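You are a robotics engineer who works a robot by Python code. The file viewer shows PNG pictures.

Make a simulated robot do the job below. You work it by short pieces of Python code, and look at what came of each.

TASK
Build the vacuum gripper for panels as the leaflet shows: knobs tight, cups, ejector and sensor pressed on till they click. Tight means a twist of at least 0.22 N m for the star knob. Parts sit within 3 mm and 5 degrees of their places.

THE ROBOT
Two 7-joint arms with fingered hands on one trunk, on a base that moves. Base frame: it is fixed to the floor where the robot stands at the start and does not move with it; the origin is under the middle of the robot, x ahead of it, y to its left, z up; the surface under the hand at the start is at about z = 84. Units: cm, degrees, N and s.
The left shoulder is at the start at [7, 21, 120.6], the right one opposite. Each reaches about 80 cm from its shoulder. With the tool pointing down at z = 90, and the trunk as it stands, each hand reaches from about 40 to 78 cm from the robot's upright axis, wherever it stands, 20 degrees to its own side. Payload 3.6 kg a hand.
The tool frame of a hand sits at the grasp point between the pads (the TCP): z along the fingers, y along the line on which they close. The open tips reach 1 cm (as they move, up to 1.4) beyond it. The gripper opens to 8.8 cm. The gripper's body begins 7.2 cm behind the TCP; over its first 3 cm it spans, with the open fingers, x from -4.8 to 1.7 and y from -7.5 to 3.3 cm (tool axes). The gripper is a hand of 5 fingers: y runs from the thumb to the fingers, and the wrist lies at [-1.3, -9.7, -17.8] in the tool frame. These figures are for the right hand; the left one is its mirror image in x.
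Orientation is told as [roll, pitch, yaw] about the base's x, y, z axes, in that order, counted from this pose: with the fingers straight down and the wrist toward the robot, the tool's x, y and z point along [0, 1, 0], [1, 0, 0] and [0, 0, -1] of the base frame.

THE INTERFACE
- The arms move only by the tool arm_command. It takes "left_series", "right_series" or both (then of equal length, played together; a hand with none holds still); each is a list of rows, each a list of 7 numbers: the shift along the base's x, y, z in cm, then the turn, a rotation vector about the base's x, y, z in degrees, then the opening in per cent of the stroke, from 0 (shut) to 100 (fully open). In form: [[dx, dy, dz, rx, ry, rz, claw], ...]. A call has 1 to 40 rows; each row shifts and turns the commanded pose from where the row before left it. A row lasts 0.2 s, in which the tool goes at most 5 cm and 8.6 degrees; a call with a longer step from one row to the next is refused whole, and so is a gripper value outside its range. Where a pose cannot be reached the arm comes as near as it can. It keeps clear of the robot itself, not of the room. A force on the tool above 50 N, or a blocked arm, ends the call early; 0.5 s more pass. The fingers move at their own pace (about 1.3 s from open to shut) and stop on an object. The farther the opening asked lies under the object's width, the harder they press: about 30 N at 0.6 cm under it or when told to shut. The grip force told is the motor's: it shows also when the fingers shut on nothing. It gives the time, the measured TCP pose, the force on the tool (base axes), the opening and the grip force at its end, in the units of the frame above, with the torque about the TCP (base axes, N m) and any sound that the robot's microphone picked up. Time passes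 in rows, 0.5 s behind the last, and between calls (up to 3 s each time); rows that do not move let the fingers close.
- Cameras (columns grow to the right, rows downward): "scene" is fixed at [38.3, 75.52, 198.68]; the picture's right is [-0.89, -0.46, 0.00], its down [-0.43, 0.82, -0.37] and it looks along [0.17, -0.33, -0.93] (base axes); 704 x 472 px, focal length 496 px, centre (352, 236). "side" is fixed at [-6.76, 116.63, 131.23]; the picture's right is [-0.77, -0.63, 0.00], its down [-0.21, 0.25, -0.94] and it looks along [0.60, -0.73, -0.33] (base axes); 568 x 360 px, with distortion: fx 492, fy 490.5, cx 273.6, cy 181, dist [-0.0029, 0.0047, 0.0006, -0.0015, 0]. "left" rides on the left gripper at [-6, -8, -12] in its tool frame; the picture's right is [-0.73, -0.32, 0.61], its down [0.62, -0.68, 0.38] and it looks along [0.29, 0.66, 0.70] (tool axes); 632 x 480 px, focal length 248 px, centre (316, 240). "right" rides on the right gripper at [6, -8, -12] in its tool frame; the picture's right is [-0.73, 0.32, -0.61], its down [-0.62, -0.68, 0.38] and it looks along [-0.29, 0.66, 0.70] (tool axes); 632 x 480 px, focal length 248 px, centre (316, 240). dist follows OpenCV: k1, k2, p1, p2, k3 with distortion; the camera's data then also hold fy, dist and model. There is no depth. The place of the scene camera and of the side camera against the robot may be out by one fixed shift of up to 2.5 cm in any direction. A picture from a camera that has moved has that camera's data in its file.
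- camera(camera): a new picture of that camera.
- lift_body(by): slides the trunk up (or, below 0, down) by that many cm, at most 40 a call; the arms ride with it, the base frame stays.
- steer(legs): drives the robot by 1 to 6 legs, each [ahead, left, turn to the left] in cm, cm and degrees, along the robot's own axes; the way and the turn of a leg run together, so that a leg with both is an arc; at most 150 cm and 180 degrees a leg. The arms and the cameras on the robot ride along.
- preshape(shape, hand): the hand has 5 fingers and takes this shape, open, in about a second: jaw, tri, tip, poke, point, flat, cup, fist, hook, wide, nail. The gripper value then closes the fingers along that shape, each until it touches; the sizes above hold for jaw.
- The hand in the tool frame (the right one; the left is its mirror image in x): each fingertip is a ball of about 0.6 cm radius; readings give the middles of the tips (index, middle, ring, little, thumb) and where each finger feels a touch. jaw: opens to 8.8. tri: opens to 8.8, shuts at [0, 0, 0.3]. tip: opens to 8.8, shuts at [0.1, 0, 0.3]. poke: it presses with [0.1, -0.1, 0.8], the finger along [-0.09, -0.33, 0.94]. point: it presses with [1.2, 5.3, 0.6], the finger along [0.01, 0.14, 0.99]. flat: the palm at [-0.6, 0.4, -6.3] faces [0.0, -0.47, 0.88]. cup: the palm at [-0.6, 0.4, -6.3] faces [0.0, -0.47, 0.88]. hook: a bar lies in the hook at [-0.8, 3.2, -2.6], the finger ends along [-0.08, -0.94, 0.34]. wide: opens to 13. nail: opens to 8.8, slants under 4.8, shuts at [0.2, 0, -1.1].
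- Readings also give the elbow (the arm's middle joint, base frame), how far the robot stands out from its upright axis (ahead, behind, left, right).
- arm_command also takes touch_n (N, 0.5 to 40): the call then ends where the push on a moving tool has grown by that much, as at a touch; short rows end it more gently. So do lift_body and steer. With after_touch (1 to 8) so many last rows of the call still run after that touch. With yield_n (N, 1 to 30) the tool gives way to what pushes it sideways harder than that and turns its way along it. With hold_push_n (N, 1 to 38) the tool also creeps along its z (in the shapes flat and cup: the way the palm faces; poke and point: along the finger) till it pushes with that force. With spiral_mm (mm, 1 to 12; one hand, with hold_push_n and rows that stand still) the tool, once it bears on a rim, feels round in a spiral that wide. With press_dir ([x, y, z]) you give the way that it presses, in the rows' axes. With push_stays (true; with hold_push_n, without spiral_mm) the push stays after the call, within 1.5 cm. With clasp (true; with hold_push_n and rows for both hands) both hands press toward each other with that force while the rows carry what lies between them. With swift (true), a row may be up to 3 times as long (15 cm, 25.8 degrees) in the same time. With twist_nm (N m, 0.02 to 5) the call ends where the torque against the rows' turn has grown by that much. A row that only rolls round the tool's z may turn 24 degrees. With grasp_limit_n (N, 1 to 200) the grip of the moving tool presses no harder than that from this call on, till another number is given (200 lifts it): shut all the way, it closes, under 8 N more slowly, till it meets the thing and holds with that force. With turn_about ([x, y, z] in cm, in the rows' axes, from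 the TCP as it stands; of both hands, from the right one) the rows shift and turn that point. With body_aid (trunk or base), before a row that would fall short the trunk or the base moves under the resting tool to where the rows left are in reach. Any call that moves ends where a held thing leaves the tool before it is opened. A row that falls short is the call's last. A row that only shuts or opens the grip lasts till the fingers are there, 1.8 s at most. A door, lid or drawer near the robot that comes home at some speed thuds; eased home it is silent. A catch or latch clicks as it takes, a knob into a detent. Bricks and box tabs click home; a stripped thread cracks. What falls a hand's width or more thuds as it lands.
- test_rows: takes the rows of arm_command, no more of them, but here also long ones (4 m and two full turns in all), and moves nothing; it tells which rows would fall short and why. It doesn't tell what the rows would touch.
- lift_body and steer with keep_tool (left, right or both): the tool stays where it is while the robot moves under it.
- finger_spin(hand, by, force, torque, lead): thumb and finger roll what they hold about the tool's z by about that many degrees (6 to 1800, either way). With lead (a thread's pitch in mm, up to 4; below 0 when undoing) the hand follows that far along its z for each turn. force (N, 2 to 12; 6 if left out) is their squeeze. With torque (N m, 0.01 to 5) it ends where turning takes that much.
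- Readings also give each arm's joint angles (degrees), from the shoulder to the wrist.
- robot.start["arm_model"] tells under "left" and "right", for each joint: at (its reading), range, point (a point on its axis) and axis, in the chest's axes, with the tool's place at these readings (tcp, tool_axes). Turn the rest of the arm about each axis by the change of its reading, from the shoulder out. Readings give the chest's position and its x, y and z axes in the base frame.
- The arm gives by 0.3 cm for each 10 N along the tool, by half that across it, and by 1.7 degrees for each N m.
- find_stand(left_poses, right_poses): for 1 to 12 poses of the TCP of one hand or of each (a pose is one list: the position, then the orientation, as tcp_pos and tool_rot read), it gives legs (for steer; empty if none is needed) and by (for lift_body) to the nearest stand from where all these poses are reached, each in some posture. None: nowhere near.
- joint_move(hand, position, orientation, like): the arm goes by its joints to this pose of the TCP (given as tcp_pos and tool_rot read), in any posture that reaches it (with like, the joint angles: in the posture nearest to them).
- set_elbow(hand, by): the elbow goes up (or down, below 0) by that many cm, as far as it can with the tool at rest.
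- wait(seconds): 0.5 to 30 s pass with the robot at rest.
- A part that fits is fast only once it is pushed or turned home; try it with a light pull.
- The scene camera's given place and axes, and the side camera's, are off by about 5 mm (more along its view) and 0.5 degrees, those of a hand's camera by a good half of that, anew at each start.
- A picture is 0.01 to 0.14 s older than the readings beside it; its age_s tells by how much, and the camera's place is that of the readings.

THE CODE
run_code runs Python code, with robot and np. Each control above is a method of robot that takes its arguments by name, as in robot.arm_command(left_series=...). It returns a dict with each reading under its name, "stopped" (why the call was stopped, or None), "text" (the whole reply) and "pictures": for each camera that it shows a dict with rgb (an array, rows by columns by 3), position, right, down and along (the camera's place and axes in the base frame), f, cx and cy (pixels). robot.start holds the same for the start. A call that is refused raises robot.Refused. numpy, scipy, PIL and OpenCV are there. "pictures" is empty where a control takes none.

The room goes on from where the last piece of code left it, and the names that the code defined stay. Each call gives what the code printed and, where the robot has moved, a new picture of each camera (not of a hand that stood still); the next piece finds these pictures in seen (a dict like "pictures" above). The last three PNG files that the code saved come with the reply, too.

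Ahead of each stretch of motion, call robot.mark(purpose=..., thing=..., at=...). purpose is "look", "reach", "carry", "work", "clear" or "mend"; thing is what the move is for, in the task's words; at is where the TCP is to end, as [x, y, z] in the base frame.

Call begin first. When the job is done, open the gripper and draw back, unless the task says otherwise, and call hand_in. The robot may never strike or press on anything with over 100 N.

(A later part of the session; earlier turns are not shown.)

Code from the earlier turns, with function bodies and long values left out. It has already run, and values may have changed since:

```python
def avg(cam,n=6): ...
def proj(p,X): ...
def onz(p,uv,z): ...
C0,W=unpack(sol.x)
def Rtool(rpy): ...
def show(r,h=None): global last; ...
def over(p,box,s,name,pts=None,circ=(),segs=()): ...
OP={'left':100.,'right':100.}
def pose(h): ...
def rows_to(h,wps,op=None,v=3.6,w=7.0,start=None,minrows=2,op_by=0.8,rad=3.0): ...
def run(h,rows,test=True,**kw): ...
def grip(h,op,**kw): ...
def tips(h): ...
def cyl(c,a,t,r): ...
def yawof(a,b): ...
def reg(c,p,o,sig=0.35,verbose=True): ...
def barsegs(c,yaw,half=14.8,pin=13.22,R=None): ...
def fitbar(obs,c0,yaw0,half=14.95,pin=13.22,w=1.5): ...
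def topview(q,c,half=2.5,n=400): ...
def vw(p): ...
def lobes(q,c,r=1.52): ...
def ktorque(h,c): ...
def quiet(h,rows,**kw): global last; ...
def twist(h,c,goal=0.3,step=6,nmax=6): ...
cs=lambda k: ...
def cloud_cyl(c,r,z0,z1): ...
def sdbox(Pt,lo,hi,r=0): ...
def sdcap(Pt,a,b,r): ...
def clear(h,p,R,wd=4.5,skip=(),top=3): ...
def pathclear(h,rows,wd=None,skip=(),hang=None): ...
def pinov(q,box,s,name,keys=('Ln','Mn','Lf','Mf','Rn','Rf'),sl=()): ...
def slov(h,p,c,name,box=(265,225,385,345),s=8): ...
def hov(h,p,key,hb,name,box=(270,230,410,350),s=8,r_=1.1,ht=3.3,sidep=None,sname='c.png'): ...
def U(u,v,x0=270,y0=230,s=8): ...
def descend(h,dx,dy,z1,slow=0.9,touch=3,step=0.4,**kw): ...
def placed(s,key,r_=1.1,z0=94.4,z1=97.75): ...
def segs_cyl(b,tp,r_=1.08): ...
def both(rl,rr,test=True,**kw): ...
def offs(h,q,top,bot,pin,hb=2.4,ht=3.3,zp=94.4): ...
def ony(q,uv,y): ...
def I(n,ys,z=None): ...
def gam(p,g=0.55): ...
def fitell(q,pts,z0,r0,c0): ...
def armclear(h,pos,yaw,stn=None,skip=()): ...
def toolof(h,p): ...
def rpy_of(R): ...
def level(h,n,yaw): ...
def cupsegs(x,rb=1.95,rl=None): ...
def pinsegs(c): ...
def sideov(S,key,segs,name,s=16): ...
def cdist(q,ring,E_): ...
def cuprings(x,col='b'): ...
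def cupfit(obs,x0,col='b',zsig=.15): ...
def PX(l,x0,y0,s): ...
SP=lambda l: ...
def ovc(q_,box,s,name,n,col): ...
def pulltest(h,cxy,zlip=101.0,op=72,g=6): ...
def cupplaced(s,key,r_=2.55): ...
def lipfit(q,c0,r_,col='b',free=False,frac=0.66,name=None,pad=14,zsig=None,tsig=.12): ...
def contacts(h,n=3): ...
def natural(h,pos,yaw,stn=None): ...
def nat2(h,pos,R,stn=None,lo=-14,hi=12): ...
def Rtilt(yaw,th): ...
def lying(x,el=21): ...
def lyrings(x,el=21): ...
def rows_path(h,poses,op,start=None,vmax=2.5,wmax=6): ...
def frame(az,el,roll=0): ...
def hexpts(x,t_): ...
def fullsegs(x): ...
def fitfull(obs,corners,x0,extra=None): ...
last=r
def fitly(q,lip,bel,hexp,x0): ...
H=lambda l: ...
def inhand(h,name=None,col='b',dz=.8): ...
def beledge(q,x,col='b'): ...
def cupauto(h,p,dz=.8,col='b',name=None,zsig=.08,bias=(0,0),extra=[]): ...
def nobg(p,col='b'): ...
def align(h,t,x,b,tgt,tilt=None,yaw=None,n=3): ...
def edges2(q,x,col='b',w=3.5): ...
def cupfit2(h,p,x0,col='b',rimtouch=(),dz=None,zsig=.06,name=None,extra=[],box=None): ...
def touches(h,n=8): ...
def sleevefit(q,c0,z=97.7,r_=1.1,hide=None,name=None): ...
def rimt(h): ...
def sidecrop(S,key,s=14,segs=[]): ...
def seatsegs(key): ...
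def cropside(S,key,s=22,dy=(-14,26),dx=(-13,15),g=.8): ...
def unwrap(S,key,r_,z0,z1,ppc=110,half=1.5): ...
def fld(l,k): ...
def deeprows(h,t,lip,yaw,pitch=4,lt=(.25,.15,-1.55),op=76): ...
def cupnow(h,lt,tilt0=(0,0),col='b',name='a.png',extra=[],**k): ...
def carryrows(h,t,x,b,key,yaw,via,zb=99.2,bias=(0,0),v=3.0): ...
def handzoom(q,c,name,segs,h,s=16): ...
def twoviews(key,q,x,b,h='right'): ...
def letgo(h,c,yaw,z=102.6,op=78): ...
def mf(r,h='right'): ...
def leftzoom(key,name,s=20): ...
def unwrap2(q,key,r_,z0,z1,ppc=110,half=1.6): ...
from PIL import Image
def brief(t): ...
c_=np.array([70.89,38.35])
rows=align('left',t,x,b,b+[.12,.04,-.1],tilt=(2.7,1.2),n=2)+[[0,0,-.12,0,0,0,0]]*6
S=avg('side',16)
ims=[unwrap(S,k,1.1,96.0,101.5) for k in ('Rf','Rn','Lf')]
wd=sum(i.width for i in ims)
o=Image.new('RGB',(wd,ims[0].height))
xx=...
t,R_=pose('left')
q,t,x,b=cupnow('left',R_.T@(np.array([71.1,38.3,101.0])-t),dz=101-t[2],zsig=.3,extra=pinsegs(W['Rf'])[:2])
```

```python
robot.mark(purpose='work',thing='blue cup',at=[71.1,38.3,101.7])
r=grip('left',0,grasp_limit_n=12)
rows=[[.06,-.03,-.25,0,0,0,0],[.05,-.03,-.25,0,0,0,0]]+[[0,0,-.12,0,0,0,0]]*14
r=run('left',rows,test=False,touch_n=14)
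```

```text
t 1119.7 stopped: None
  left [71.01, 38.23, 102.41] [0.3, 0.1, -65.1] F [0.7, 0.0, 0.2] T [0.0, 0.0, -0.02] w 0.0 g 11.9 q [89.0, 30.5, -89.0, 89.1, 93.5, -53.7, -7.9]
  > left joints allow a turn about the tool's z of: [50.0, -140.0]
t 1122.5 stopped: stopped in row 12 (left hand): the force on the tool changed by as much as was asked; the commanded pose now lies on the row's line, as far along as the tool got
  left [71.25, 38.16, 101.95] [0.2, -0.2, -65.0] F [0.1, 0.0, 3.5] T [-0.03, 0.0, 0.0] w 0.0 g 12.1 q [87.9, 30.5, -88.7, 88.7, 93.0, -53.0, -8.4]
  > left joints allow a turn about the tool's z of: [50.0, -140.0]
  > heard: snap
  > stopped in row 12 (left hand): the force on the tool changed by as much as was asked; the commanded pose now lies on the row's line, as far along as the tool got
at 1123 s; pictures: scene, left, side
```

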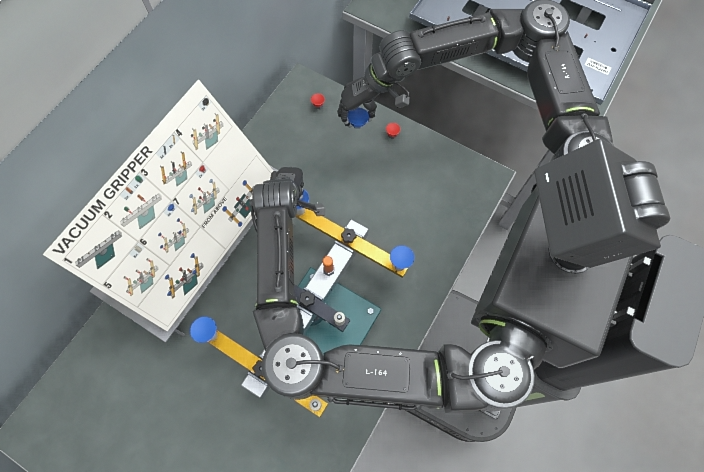

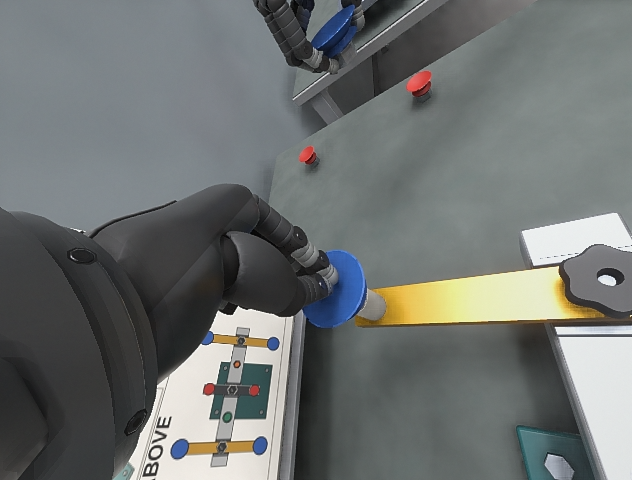

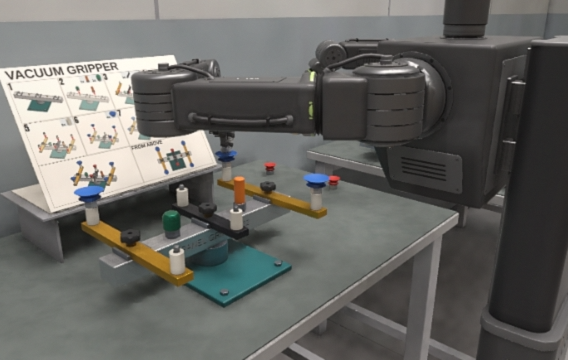

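```python
robot.mark(purpose='work',thing='blue cup',at=[71.12,38.33,100.4])
r=pulltest('left',[71.14,38.33],zlip=100.9)
```

```text
t 1125.1 stopped: None
  left [71.06, 38.49, 100.1] [0.3, -0.1, -65.0] F [0.7, -0.2, 0.0] T [0.02, 0.0, -0.01] w 6.58 g 0.1 q [86.2, 30.9, -89.2, 89.0, 91.6, -51.7, -8.6]
  > left joints allow a turn about the tool's z of: [50.0, -140.0]
t 1127.2 stopped: None
  left [71.11, 38.39, 100.07] [0.3, -0.1, -65.0] F [0.2, -0.2, -0.2] T [0.0, -0.03, -0.04] w 3.88 g 5.9 q [86.1, 30.9, -89.2, 89.1, 91.5, -51.7, -8.6]
  > left joints allow a turn about the tool's z of: [50.0, -140.0]
  tips [[-0.67, 2.61, 0.33], [0.68, 2.64, 0.28], [2.1, -0.59, -4.79], [2.98, -0.75, -5.44], [0.0, -2.51, 0.33]] [('left_touch', [[-0.59, 2.37, -0.18], [0.74, 2.2, 0.2], None, None, [0.03, -2.3, -0.64]]), ('right_touch', [[0.83, 2.33, -2.09], [-0.51, 1.32, 0.13], None, None, [0.03, -2.55, -1.29]])]
t 1128.7 stopped: stopped in row 4 (left hand): the force on the tool changed by as much as was asked; the commanded pose now lies on the row's line, as far along as the tool got
  left [71.12, 38.36, 100.09] [0.3, -0.2, -65.0] F [0.5, 1.9, -0.3] T [-0.01, -0.03, 0.0] w 3.8 g 6.0 q [86.1, 30.9, -89.1, 89.1, 91.4, -51.7, -8.5]
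  > left joints allow a turn about the tool's z of: [50.0, -140.0]
  > stopped in row 4 (left hand): the force on the tool changed by as much as was asked; the commanded pose now lies on the row's line, as far along as the tool got
rose 0.02
  tips [[-0.77, 2.62, 0.48], [0.68, 2.64, 0.28], [2.07, -0.51, -5.56], [3.05, -0.49, -5.86], [0.0, -2.51, 0.33]] [('left_touch', [[-0.63, 2.31, -0.1], [0.65, 2.23, 0.21], None, None, [0.01, -2.44, -0.67]]), ('right_touch', [[0.83, 2.44, -2.0], [-0.5, 1.37, 0.11], None, None, [-0.01, -2.55, -1.32]])]
at 1129 s; pictures: scene, left, side
```

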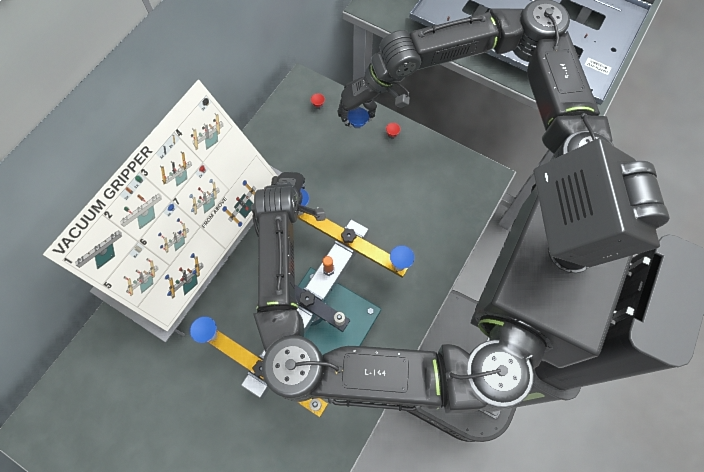

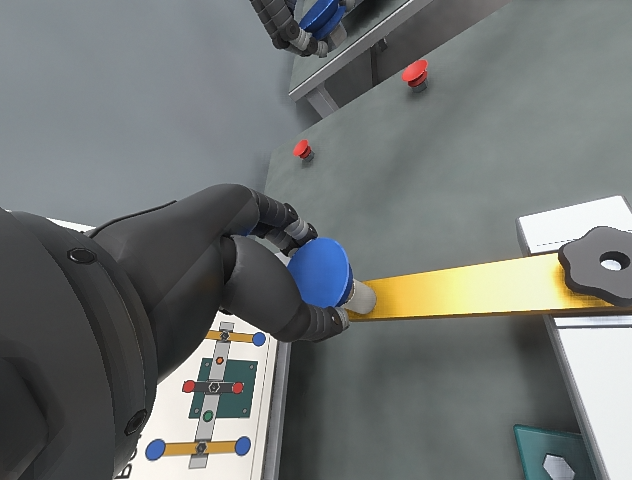

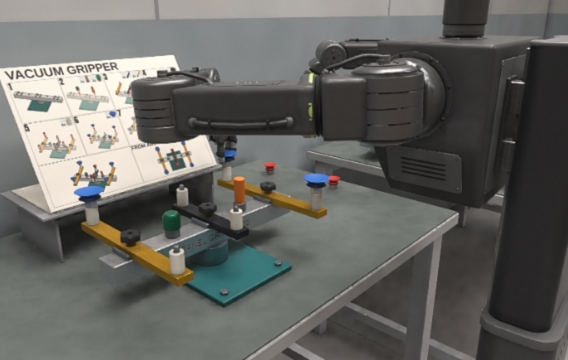

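```python
cupplaced('b4x','Rf')
tg={'Ln':(np.r_[W['Ln'][:2],99.4],range(70,131,10)),'Lnhi':(np.r_[W['Ln'][:2],105],range(70,131,10)),'r1':(np.array([85.8,4.3,85.7]),range(-20,51,10)),'r2':(np.array([63.4,3.2,85.7]),range(-20,71,10)),'Mf':(np.r_[W['Mf'][:2],99.4],range(30,101,10)),'Mn':(np.r_[W['Mn'][:2],99.4],range(50,121,10))}
for stn in [(15.5,45,0,0),(15.5,50,0,0),(15.5,42,10,0),(15,45,15,0),(15.5,46,8,0)]:
    print(stn)
    for k,(p_,yws) in tg.items():
        o=[(yw,nat2('right',p_,Rtool([0,4,yw]),stn)) for yw in yws]
        print('  ',k,[(yw,v[0]) for yw,v in o if v])
```

```text
(15.5, 45, 0, 0)
   Ln [(70, 3), (80, 4), (90, 4), (100, 3)]
   Lnhi [(70, 3), (80, 4), (90, 4), (100, 3)]
   r1 []
   r2 [(-20, 35), (-10, 40), (0, 43), (10, 46), (20, 48), (30, 45), (40, 40), (50, 38), (60, 31), (70, 27)]
   Mf [(30, 27), (40, 31), (50, 32), (60, 32), (70, 33), (80, 31), (90, 29), (100, 26)]
   Mn [(50, 24), (60, 25), (70, 27), (80, 29), (90, 32), (100, 35), (110, 33), (120, 30)]
(15.5, 50, 0, 0)
   Ln [(70, 12), (80, 13), (90, 13), (100, 13), (110, 12), (120, 10), (130, 8)]
   Lnhi [(70, 12), (80, 13), (90, 13), (100, 13), (110, 12), (120, 10), (130, 8)]
   r1 []
   r2 [(-20, 39), (-10, 44), (0, 47), (10, 47), (20, 45), (30, 45), (40, 38), (50, 30), (60, 26), (70, 20)]
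   Mf [(30, 31), (40, 32), (50, 36), (60, 37), (70, 38), (80, 36), (90, 32), (100, 28)]
   Mn [(50, 16), (60, 18), (70, 20), (80, 22), (90, 25), (100, 29), (110, 32), (120, 35)]
(15.5, 42, 10, 0)
   Ln [(70, 9), (80, 10), (90, 10), (100, 10), (110, 9), (120, 7), (130, 5)]
   Lnhi [(70, 9), (80, 10), (90, 10), (100, 10), (110, 9), (120, 7), (130, 5)]
   r1 [(-20, 41), (-10, 43), (0, 43), (10, 37), (20, 27)]
   r2 [(-20, 30), (-10, 32), (0, 34), (10, 36), (20, 39), (30, 43), (40, 47), (50, 39), (60, 37), (70, 30)]
   Mf [(30, 28), (40, 31), (50, 33), (60, 37), (70, 38), (80, 38), (90, 35), (100, 32)]
   Mn [(50, 22), (60, 22), (70, 24), (80, 26), (90, 28), (100, 32), (110, 35), (120, 37)]
(15, 45, 15, 0)
   Ln [(70, 19), (80, 21), (90, 22), (100, 22), (110, 21), (120, 20), (130, 18)]
   Lnhi [(70, 20), (80, 21), (90, 22), (100, 22), (110, 21), (120, 20), (130, 18)]
   r1 [(-20, 42), (-10, 44), (0, 40), (10, 33), (20, 18)]
   r2 [(-20, 33), (-10, 35), (0, 37), (10, 40), (20, 44), (30, 44), (40, 34), (50, 30), (60, 28), (70, 27)]
   Mf [(30, 27), (40, 28), (50, 33), (60, 35), (70, 35), (80, 36), (90, 36), (100, 31)]
   Mn [(50, 13), (60, 14), (70, 15), (80, 17), (90, 20), (100, 23), (110, 26), (120, 30)]
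(15.5, 46, 8, 0)
   Ln [(70, 14), (80, 15), (90, 15), (100, 15), (110, 14), (120, 13), (130, 11)]
   Lnhi [(70, 14), (80, 15), (90, 15), (100, 15), (110, 14), (120, 13), (130, 11)]
   r1 [(-20, 36), (-10, 33), (0, 26)]
   r2 [(-20, 36), (-10, 38), (0, 40), (10, 43), (20, 47), (30, 36), (40, 45), (50, 38), (60, 30), (70, 26)]
   Mf [(30, 29), (40, 29), (50, 34), (60, 36), (70, 37), (80, 37), (90, 35), (100, 31)]
   Mn [(50, 16), (60, 17), (70, 19), (80, 21), (90, 24), (100, 27), (110, 30), (120, 34)]
at 1129 s; pictures: none, as the robot has not moved
```

```python
pl=pose('left')[0]; pr,Rr=pose('right')
op_rows=[[0,0,0,0,0,0,o] for o in (50,64,76,76)]
OP['left']=76
rl=op_rows+rows_to('left',[(pl[0],pl[1],106.5,-65),(65.3,72,108,-90)],op=76,rad=4,v=3.4)
rr=rows_to('right',[(66,20,106.5,[0.4,4.8,40]),(58,40.9,106.5,[0.4,4.8,65])],v=2.2,w=4,rad=4)
print(len(rl),len(rr))
n=max(len(rl),len(rr)); rr=[[0,0,0,0,0,0,0]]*(n-len(rr))+rr; rl=rl+[[0,0,0,0,0,0,76]]*(n-len(rl))
print(pathclear('left',rl[6:],skip=('Rf',)) if False else '',pathclear('right',rr,wd=4.5,hang=(1.5,1.3)))
print(robot.test_rows(left_series=rl,right_series=rr)['text'])
PL=pl+np.cumsum([r_[:3] for r_ in rl],0); PR=pr+np.cumsum([r_[:3] for r_ in rr],0); print(np.linalg.norm(PL-PR,axis=1).round(0))
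```

```text
19 16
 [(5.9, 'ej'), (6.5, 'held-ej'), (7.2, 'Rf'), (7.6, 'held-knobR')]
every row is in reach
left fingertips at the last pose, as now bent (base frame): [[64.5, 69.5, 107.6], [66.0, 69.5, 107.7], [67.4, 72.6, 113.5], [68.4, 72.6, 113.9], [65.3, 74.6, 107.7]]
right fingertips at the last pose, as now bent (base frame): [[58.1, 43.0, 106.0], [59.2, 41.9, 106.0], [59.9, 40.0, 111.7], [60.7, 39.5, 112.1], [56.9, 38.7, 106.4]]
[24. 24. 24. 23. 22. 21. 20. 21. 22. 23. 24. 26. 27. 28. 29. 30. 31. 32. 32.]
at 1129 s; pictures: scene, side
```

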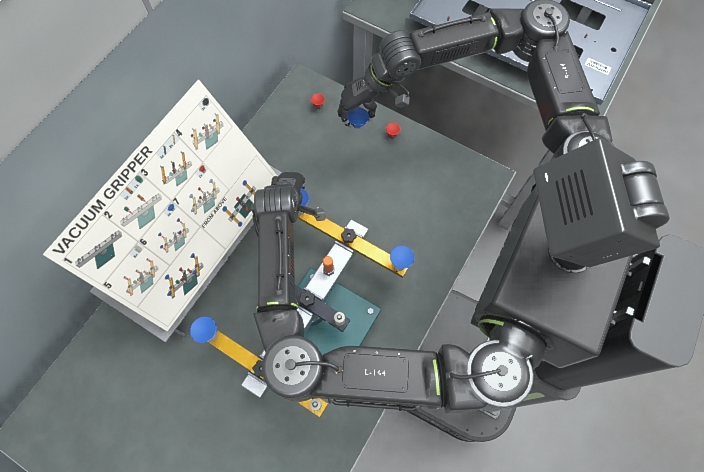

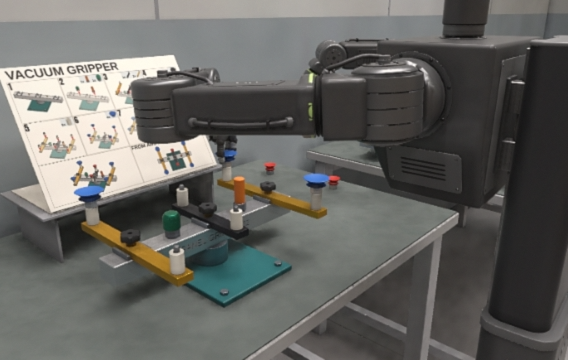

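```python
robot.mark(purpose='clear',thing='blue cup',at=[65.3,72,108])
r=both(rl,rr,test=False); tips('right')
print(last['robot x, y, heading'])
```

```text
t 1135.0 stopped: None
  left [65.33, 72.11, 107.96] [0.1, -0.2, -90.0] F [0.7, 0.1, -0.7] T [0.01, 0.01, -0.01] w 6.77 g 0.1 q [120.7, 62.3, -125.6, 77.1, 142.1, -80.4, -84.7]
  right [57.9, 40.99, 106.4] [0.4, 4.7, 65.1] F [0.0, 0.3, -0.3] T [0.0, 0.0, 0.02] w 2.94 g 4.6 q [95.7, 28.2, -87.7, 113.7, 84.4, -62.3, 23.6]
  > left joints allow a turn about the tool's z of: [0.0, -150.0]
  > right joints allow a turn about the tool's z of: [110.0, -80.0]
  tips [[0.66, 1.91, 0.27], [-0.71, 1.52, 0.32], [-2.07, -0.41, -5.3], [-2.95, -0.56, -5.61], [0.0, -2.39, 0.14]] [('right_touch', [[0.72, 1.96, -0.6], [-0.4, 1.36, 0.08], None, None, [0.06, -2.5, -1.32]])]
[15.49, 36.75, -0.1]
at 1135 s; pictures: scene, right, left, side
```

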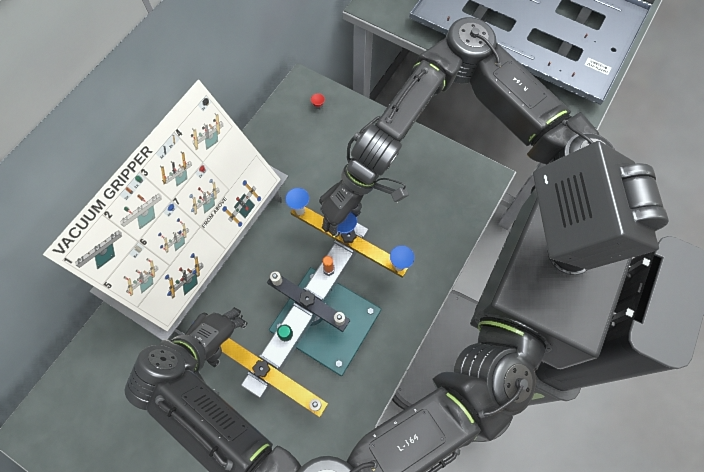

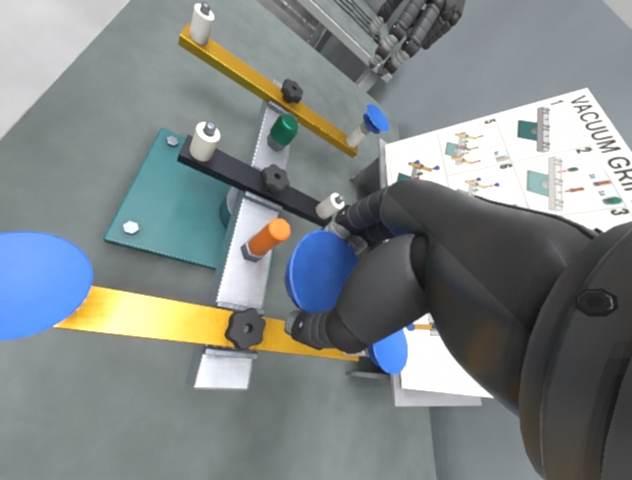

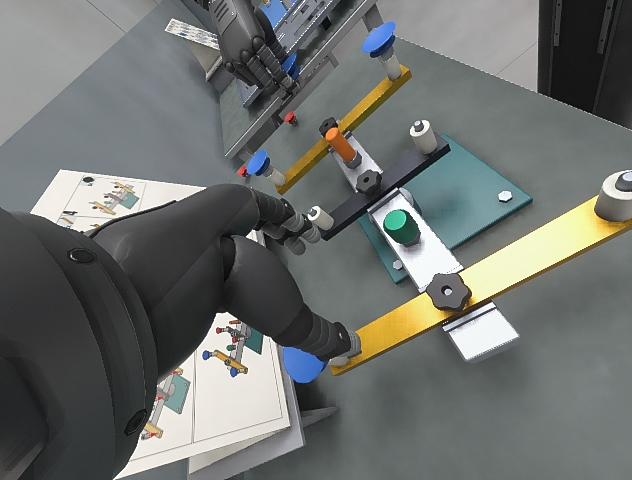

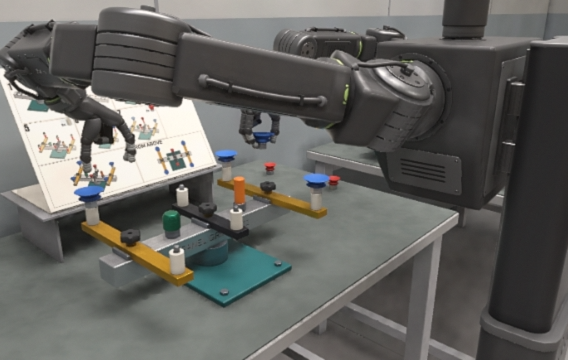

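```python
robot.mark(purpose='carry',thing='blue cup',at=[55,60,106.5])
r=show(robot.steer(legs=[[0.2,8.2,15]])); print(last['robot x, y, heading'],last['chest position']); tips('right')
st=(*last['robot x, y, heading'],0); print(st)
t,R_=pose('right')
q,t,x,b=cupnow('right',(.22,-.1,-1.7),tilt0=(0,0),extra=[])
Rq=q; over(gam(q,.8),(0,0,632,480),2,'b.png',segs=sum([pinsegs(W[k]) for k in ('Ln','Mn','Mf','Lf')],[]))
```

```text
t 1137.0 stopped: None
  left [53.55, 91.98, 107.99] [-0.1, 0.0, -74.9] F [-0.2, 0.4, -0.2] T [0.0, 0.0, -0.03] w 6.77 g 0.2 q [120.8, 62.1, -125.5, 77.1, 142.0, -80.5, -84.6]
  right [54.63, 59.95, 106.43] [0.4, 4.7, 80.1] F [0.3, 0.1, -0.7] T [0.01, -0.06, 0.01] w 2.94 g 4.6 q [95.7, 28.2, -87.7, 113.7, 84.5, -62.3, 23.6]
[14.24, 45.13, 14.8] [14.65, 45.1, 120.51]
  tips [[0.66, 1.91, 0.27], [-0.71, 1.52, 0.32], [-2.07, -0.41, -5.3], [-2.95, -0.56, -5.61], [0.0, -2.39, 0.14]] [('right_touch', [[0.64, 1.99, -0.6], [-0.48, 1.35, 0.09], None, None, [-0.05, -2.5, -1.3]])]
(14.24, 45.13, 14.8, 0)
  cup: lip in tool [ 0.18 -0.05 -1.74] tilt [ 2.9 -4.6] base [ 54.39  60.45 105.03] in tool [0.35 0.43 1.36] n 58 22
  t [ 54.7   60.07 106.42] lip [ 54.55  60.2  108.16]
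at 1137 s; pictures: scene, right, left, side, a.png, b.png
```

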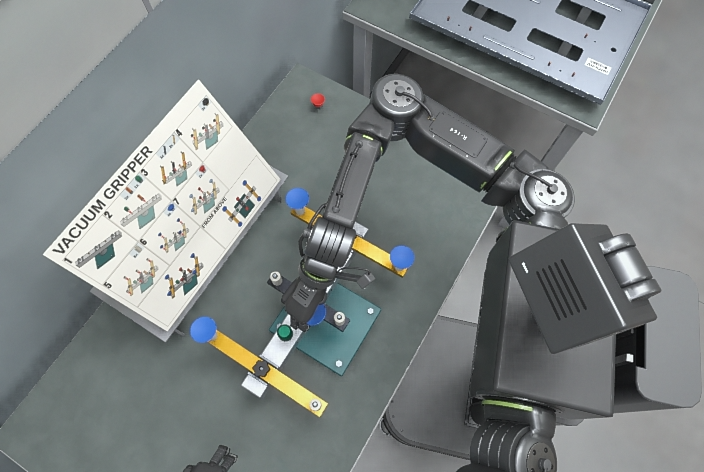

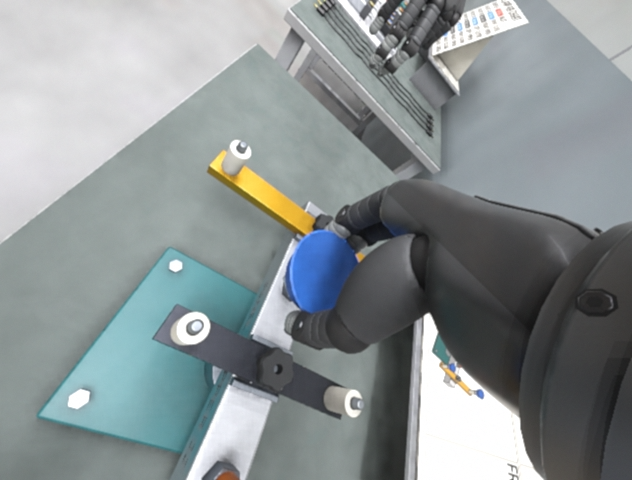

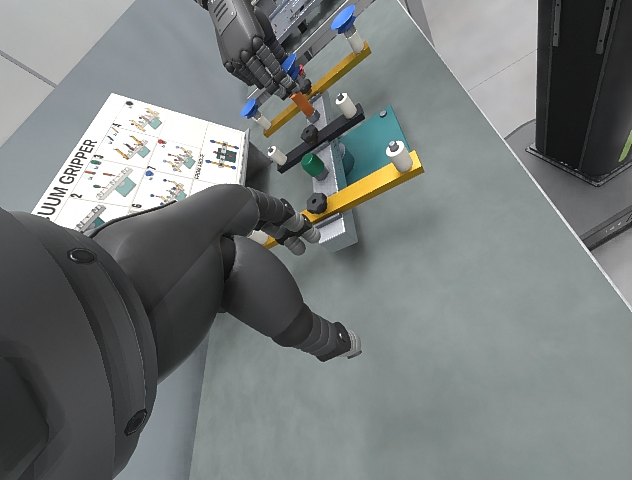

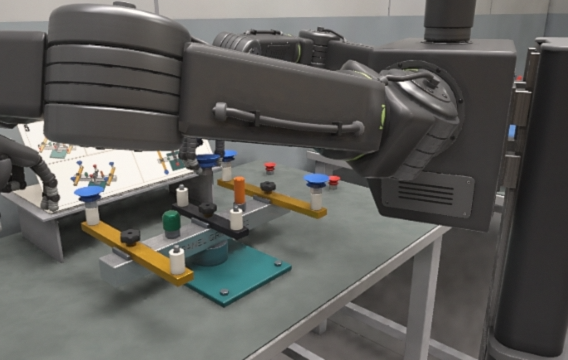

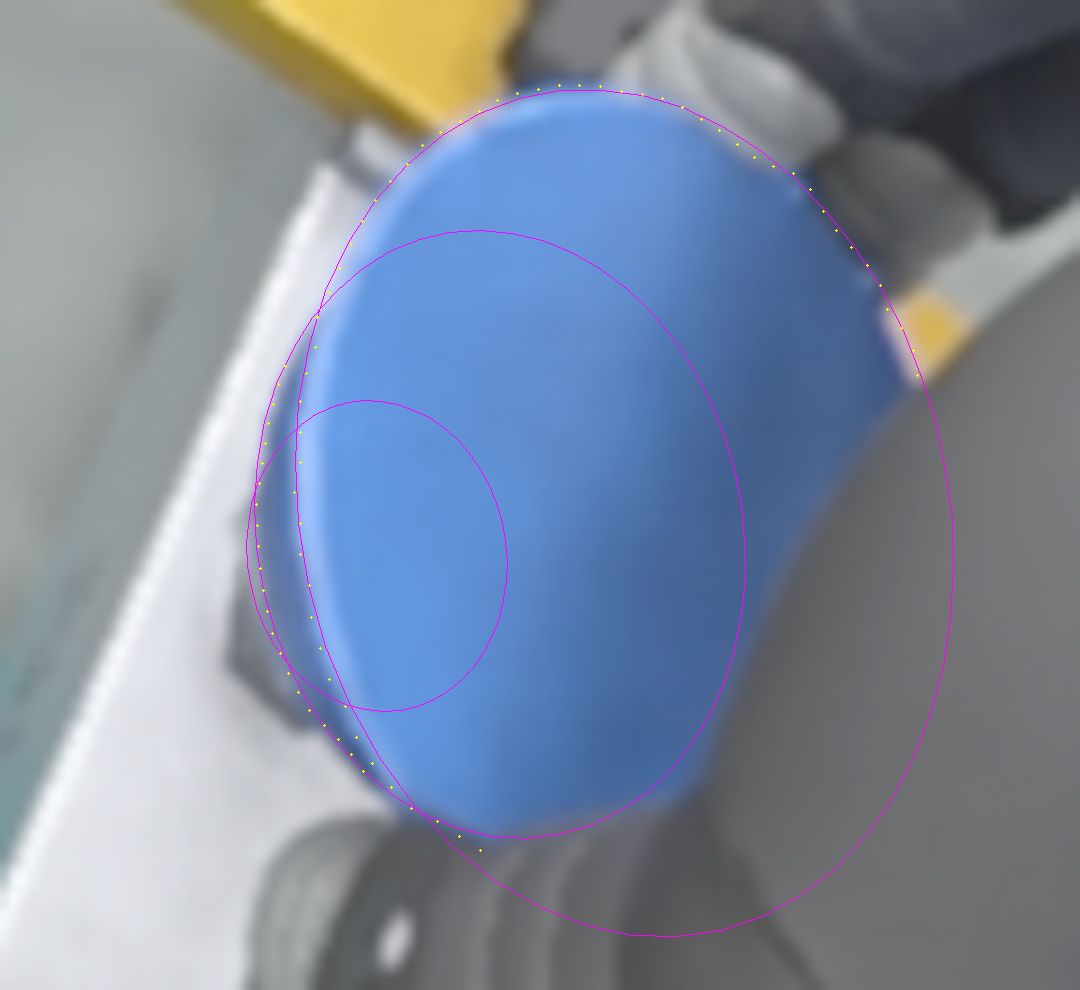

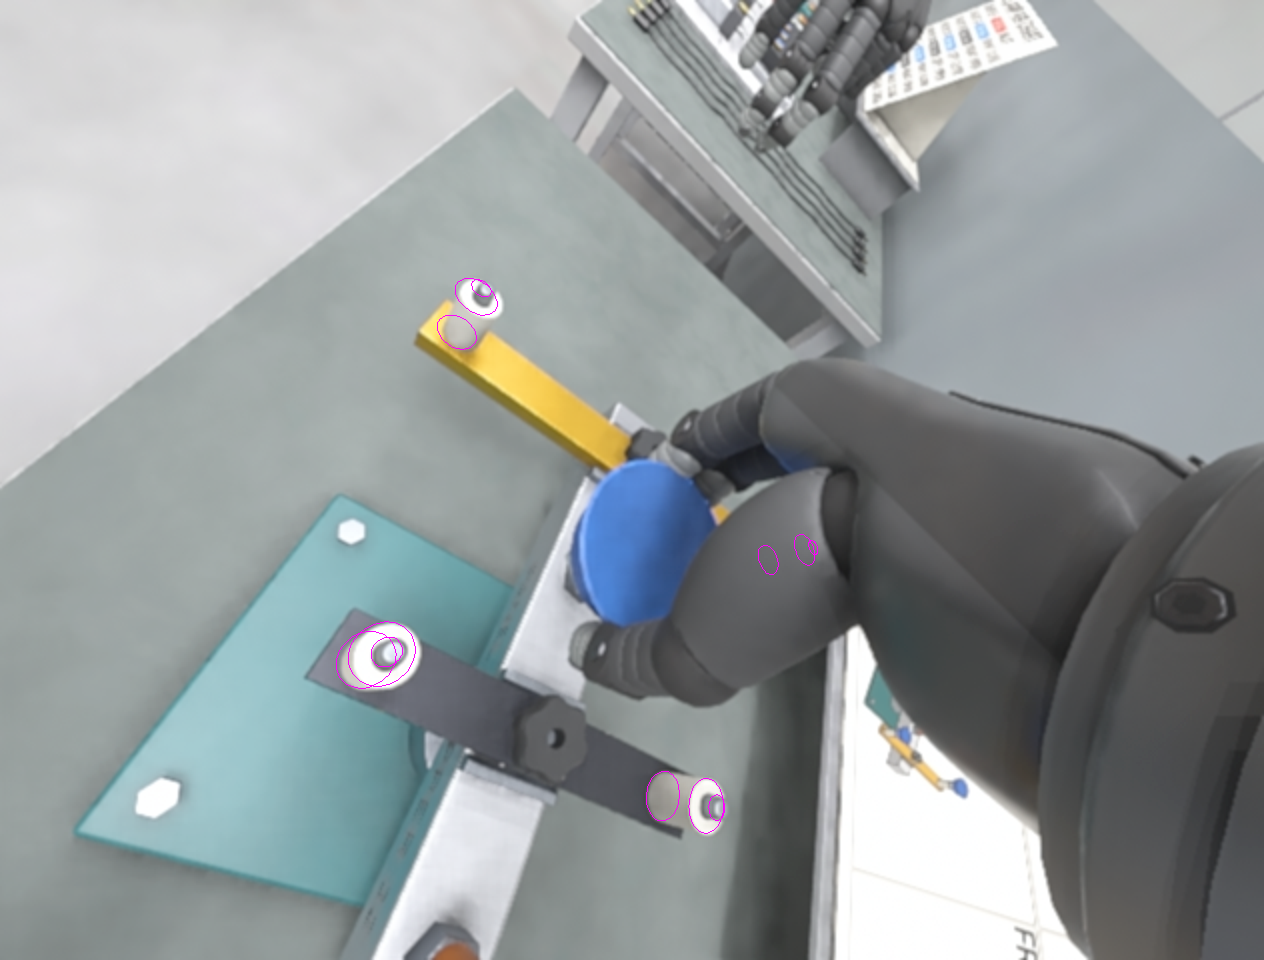

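```python
rows=carryrows('right',t,x,b,'Ln',92,via=[],zb=99.1,bias=(1,-1))
print(len(rows),pathclear('right',rows,wd=4.5,skip=('Ln',),hang=(1.5,1.3)))
robot.mark(purpose='carry',thing='blue cup',at=[46.9,73.6,100.5])
r=run('right',rows); tips('right')
q,t,x,b=cupnow('right',(.2,-.05,-1.73),name=None)
Lq=twoviews('Ln',q,x,b)
S=avg('side',12); sideov(S,'Ln',[np.array([np.r_[W['Ln'][:2],94.4],np.r_[W['Ln'][:2],103]])],'c.png')
```

```text
e [-2.1  7.9 92. ] tg [ 46.99  73.75 100.52] (20, array([ 93.,  -3., -95.,  92.,  82., -57.,  20.]), array([ 51.,  28., 122.]))
10 [(3.8, 'held-barL'), (4.8, 'barL'), (7.0, 'held-Mn'), (7.2, 'Mn')]
t 1139.5 stopped: None
  right [46.88, 73.79, 100.64] [-2.2, 7.7, 92.0] F [-0.1, 0.2, 0.4] T [-0.02, 0.01, -0.05] w 2.94 g 3.6 q [92.0, -1.6, -93.0, 94.3, 79.0, -60.0, 21.8]
  > right joints allow a turn about the tool's z of: [70.0, -70.0]
  tips [[0.83, 2.01, 0.33], [-0.79, 1.52, 0.25], [-2.05, -0.38, -5.42], [-3.07, -0.6, -5.77], [-0.11, -2.31, 0.11]] [('right_touch', [[0.73, 2.5, -2.01], [-0.6, 1.24, 0.17], None, None, [0.0, -2.58, -1.45]])]
  cup: lip in tool [ 0.18 -0.11 -1.84] tilt [1.9 0.3] base [46.49 73.95 99.29] in tool [0.39 0.31 1.27] n 57 25
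  t [ 46.84  73.83 100.6 ] lip [ 46.59  73.96 102.44]
at 1139 s; pictures: scene, right, side, a.png, b.png, c.png
```

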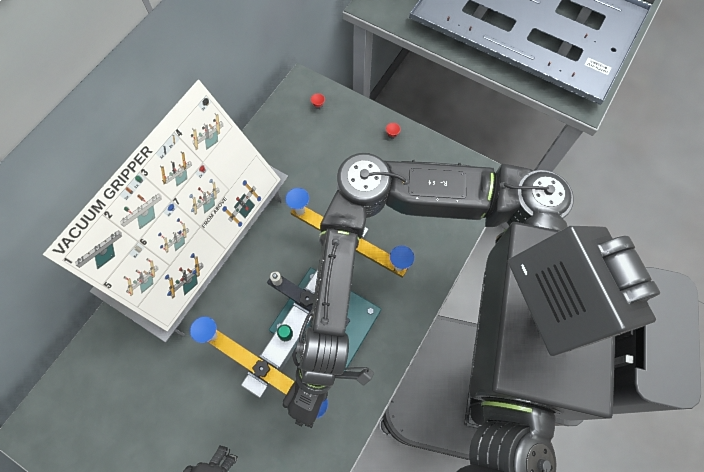

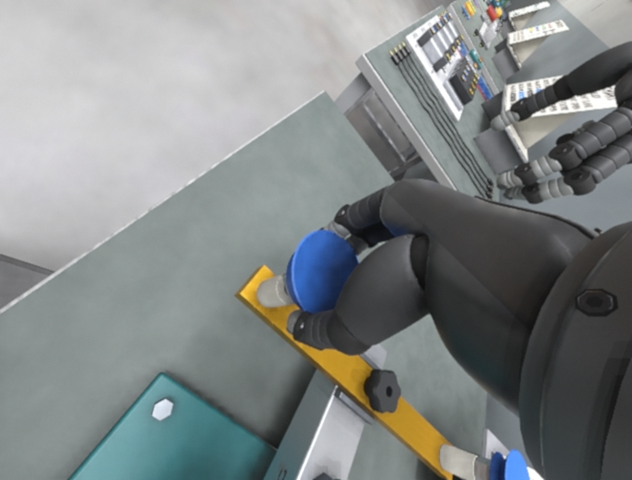

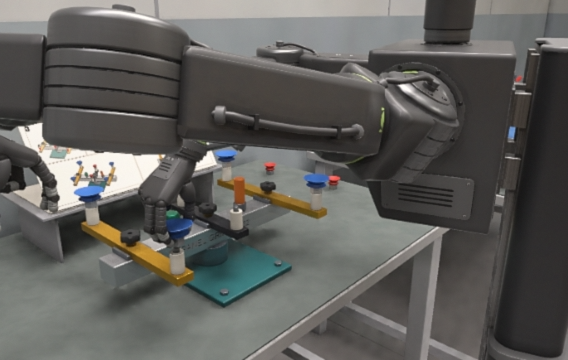

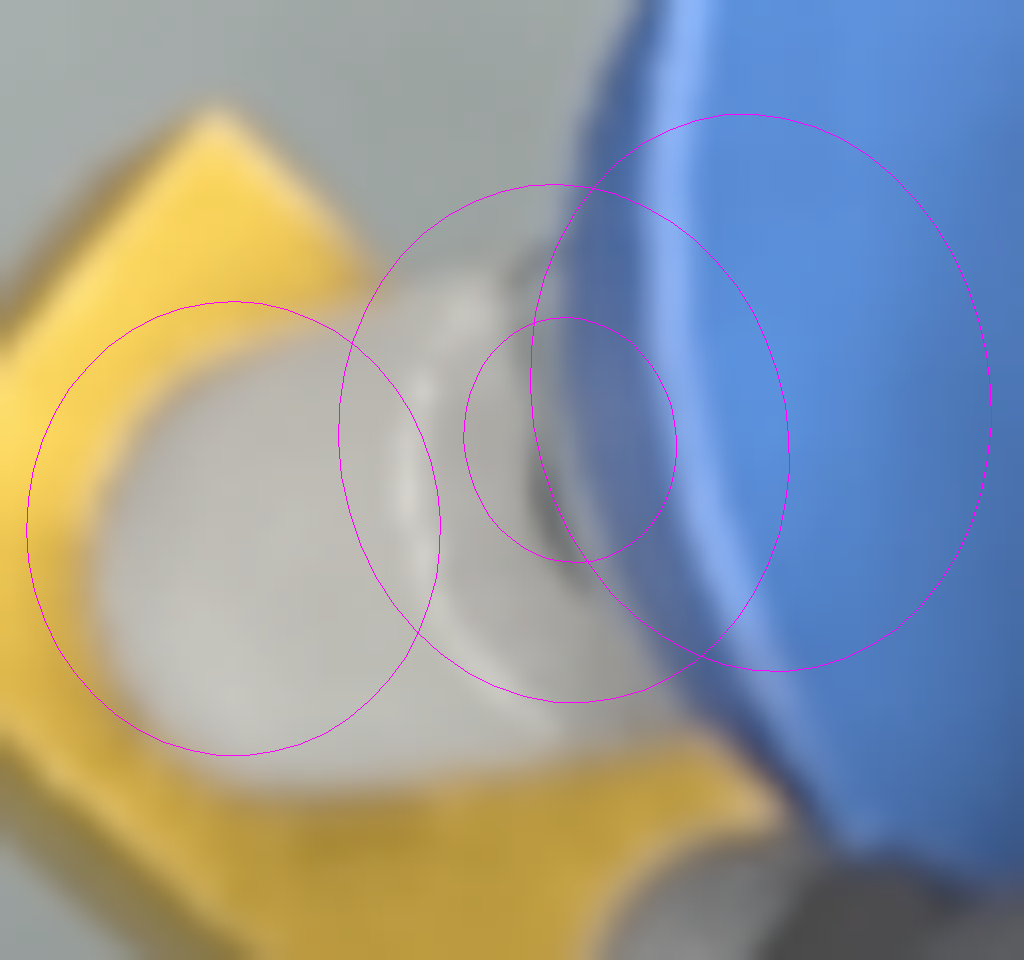

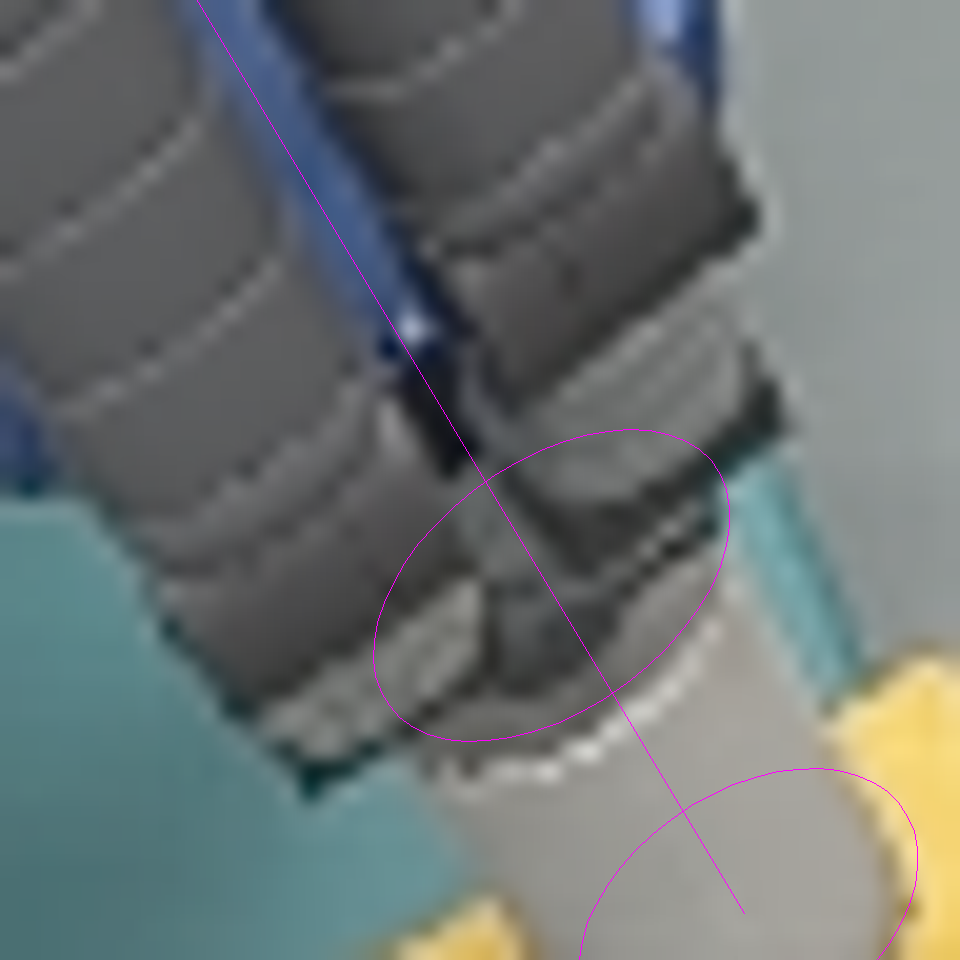

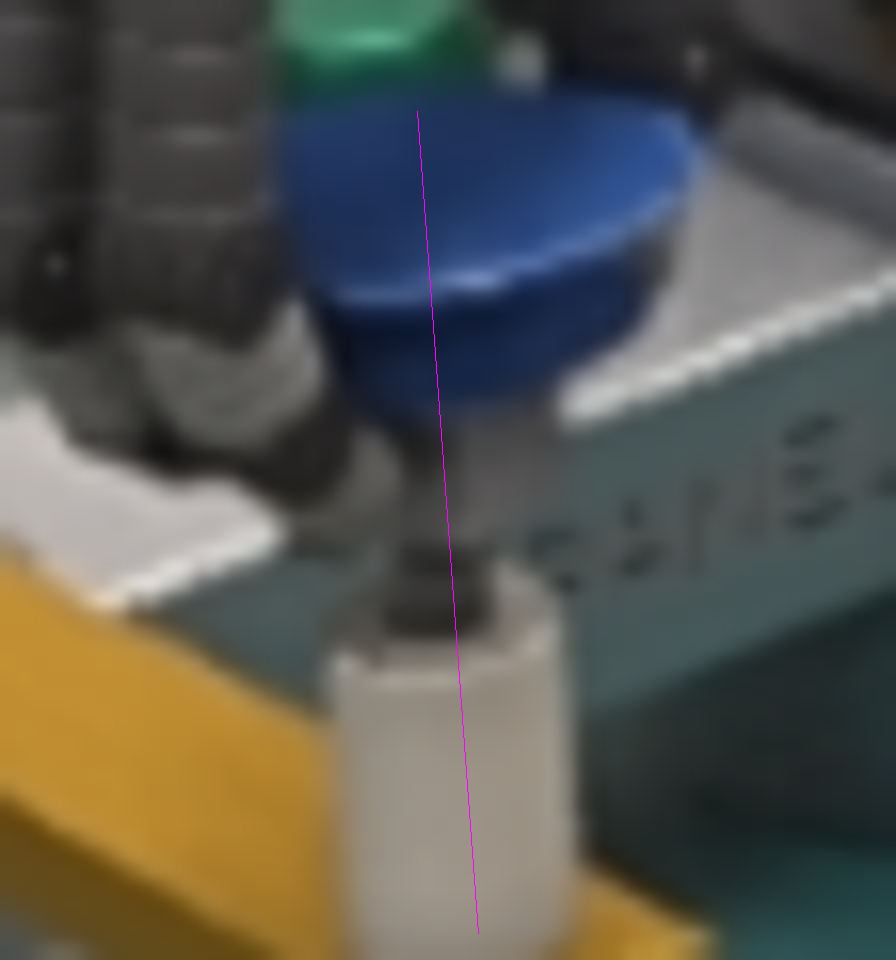

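```python
def shiftpx(q,c,dpx,z=96):
    u=np.ravel(proj(q,np.r_[c[:2],z]))+np.array(dpx); return np.ravel(onz(q,u,z))[:2]
c_=shiftpx(q,b,(62/16,42/16)); print(c_.round(2))
handzoom(q,c_,'a.png',pinsegs(c_)[:2]+[cuprings(x)[2],cyl(np.r_[c_,97.7],[0,0,1],0,.55)],'right')
sideov(S,'Ln',cuprings(x)+pinsegs(c_),'c.png')
```

```text
[46.85 73.98]
at 1139 s; pictures: a.png, c.png
```

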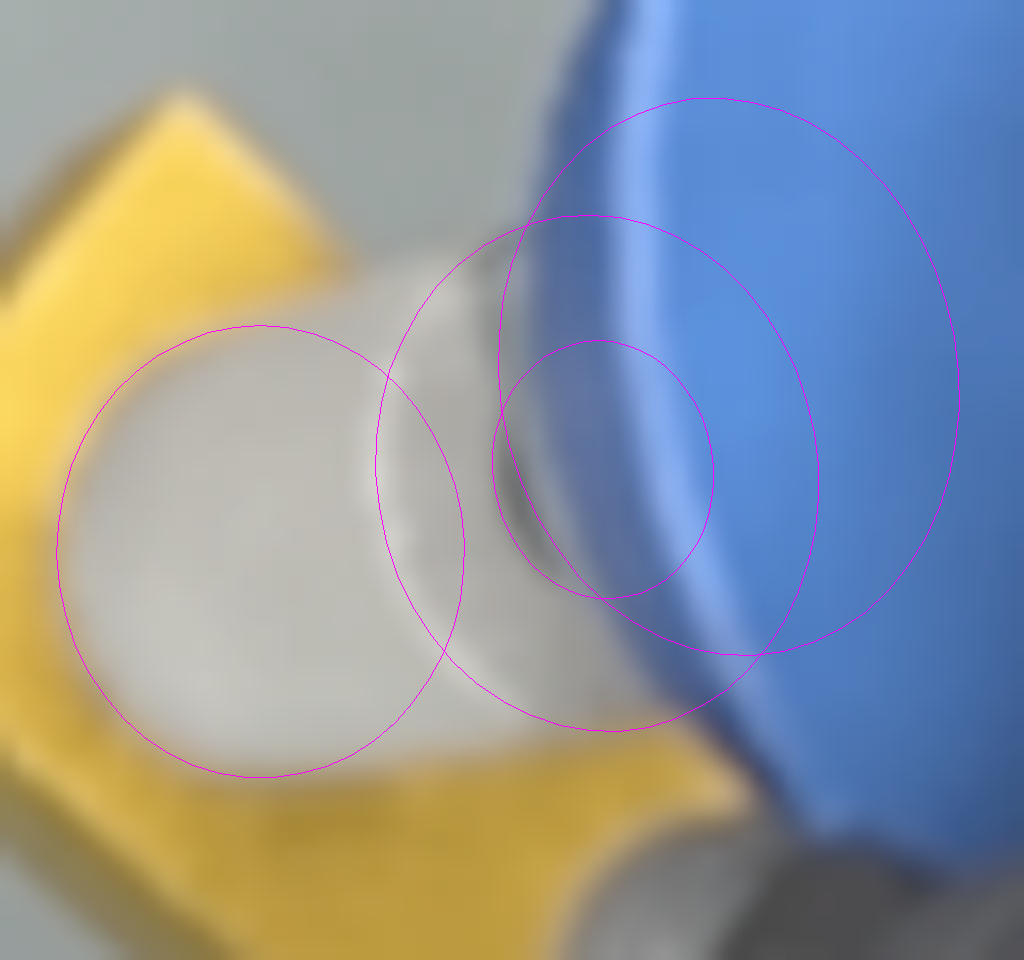

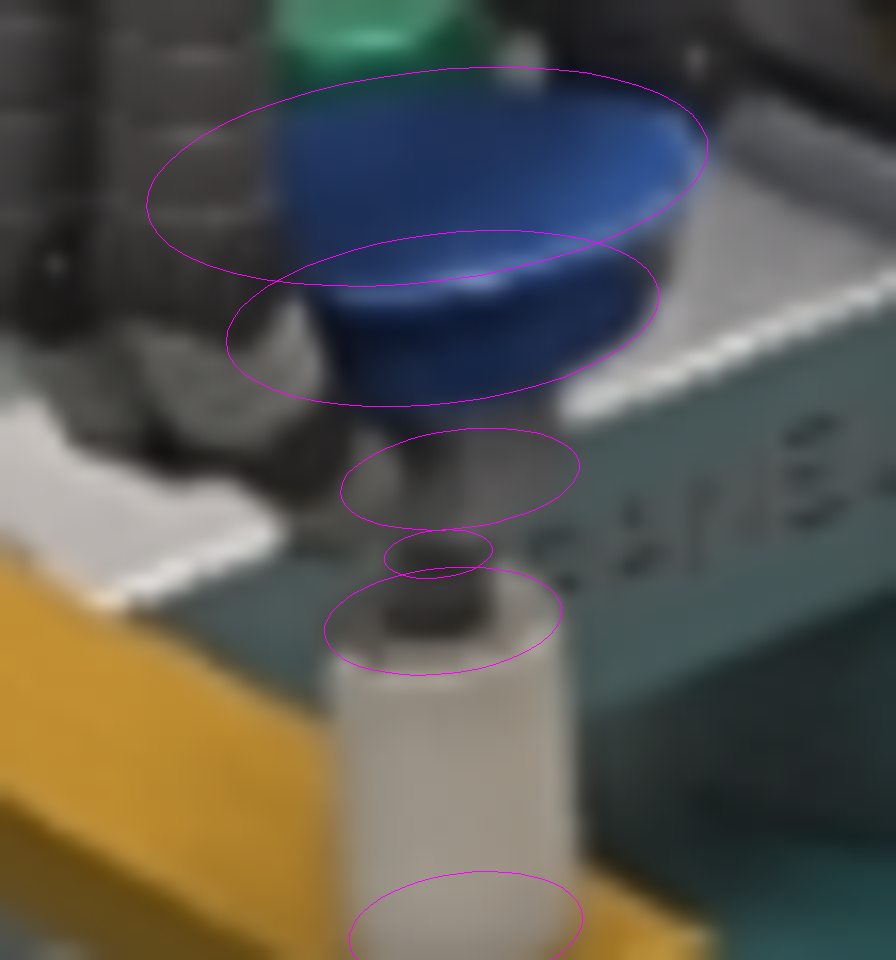

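```python
rows=align('right',t,x,b,np.r_[46.85,73.96,98.88],tilt=(1.9,0.3))
robot.mark(purpose='carry',thing='blue cup',at=[47.1,73.8,100.2])
r=run('right',rows,test=False,touch_n=3); tips('right')
q,t,x,b=cupnow('right',(.2,-.1,-1.8),name=None)
handzoom(q,c_,'a.png',pinsegs(b)[:2]+[cuprings(x)[2]],'right')
S=avg('side',12); sideov(S,'Ln',[np.array([np.r_[c_,94.4],np.r_[c_,103]])],'c.png')
```

```text
shift [ 0.32  0.01 -0.4 ] turn [ 0.3 -1.9  0. ]
t 1140.7 stopped: None
  right [47.29, 73.79, 100.08] [-3.9, 7.6, 91.6] F [0.1, 0.6, -1.5] T [0.02, -0.01, 0.01] w 2.91 g 3.8 q [89.5, -1.6, -91.5, 94.6, 75.1, -62.2, 21.8]
  > right joints allow a turn about the tool's z of: [70.0, -70.0]
  tips [[0.72, 1.92, 0.26], [-0.82, 1.4, 0.23], [-2.11, -0.41, -5.28], [-3.07, -0.6, -5.77], [-0.18, -2.38, 0.22]] [('right_touch', [[0.68, 1.95, -0.52], [-0.58, 1.28, 0.04], None, None, [0.01, -2.44, -1.42]])]
  cup: lip in tool [ 0.19 -0.14 -1.84] tilt [ 1.3 -0.3] base [46.84 74.06 98.85] in tool [0.47 0.3  1.27] n 57 26
  t [ 47.23  73.95 100.17] lip [ 46.91  74.05 102.  ]
at 1141 s; pictures: scene, right, side, a.png, c.png
```

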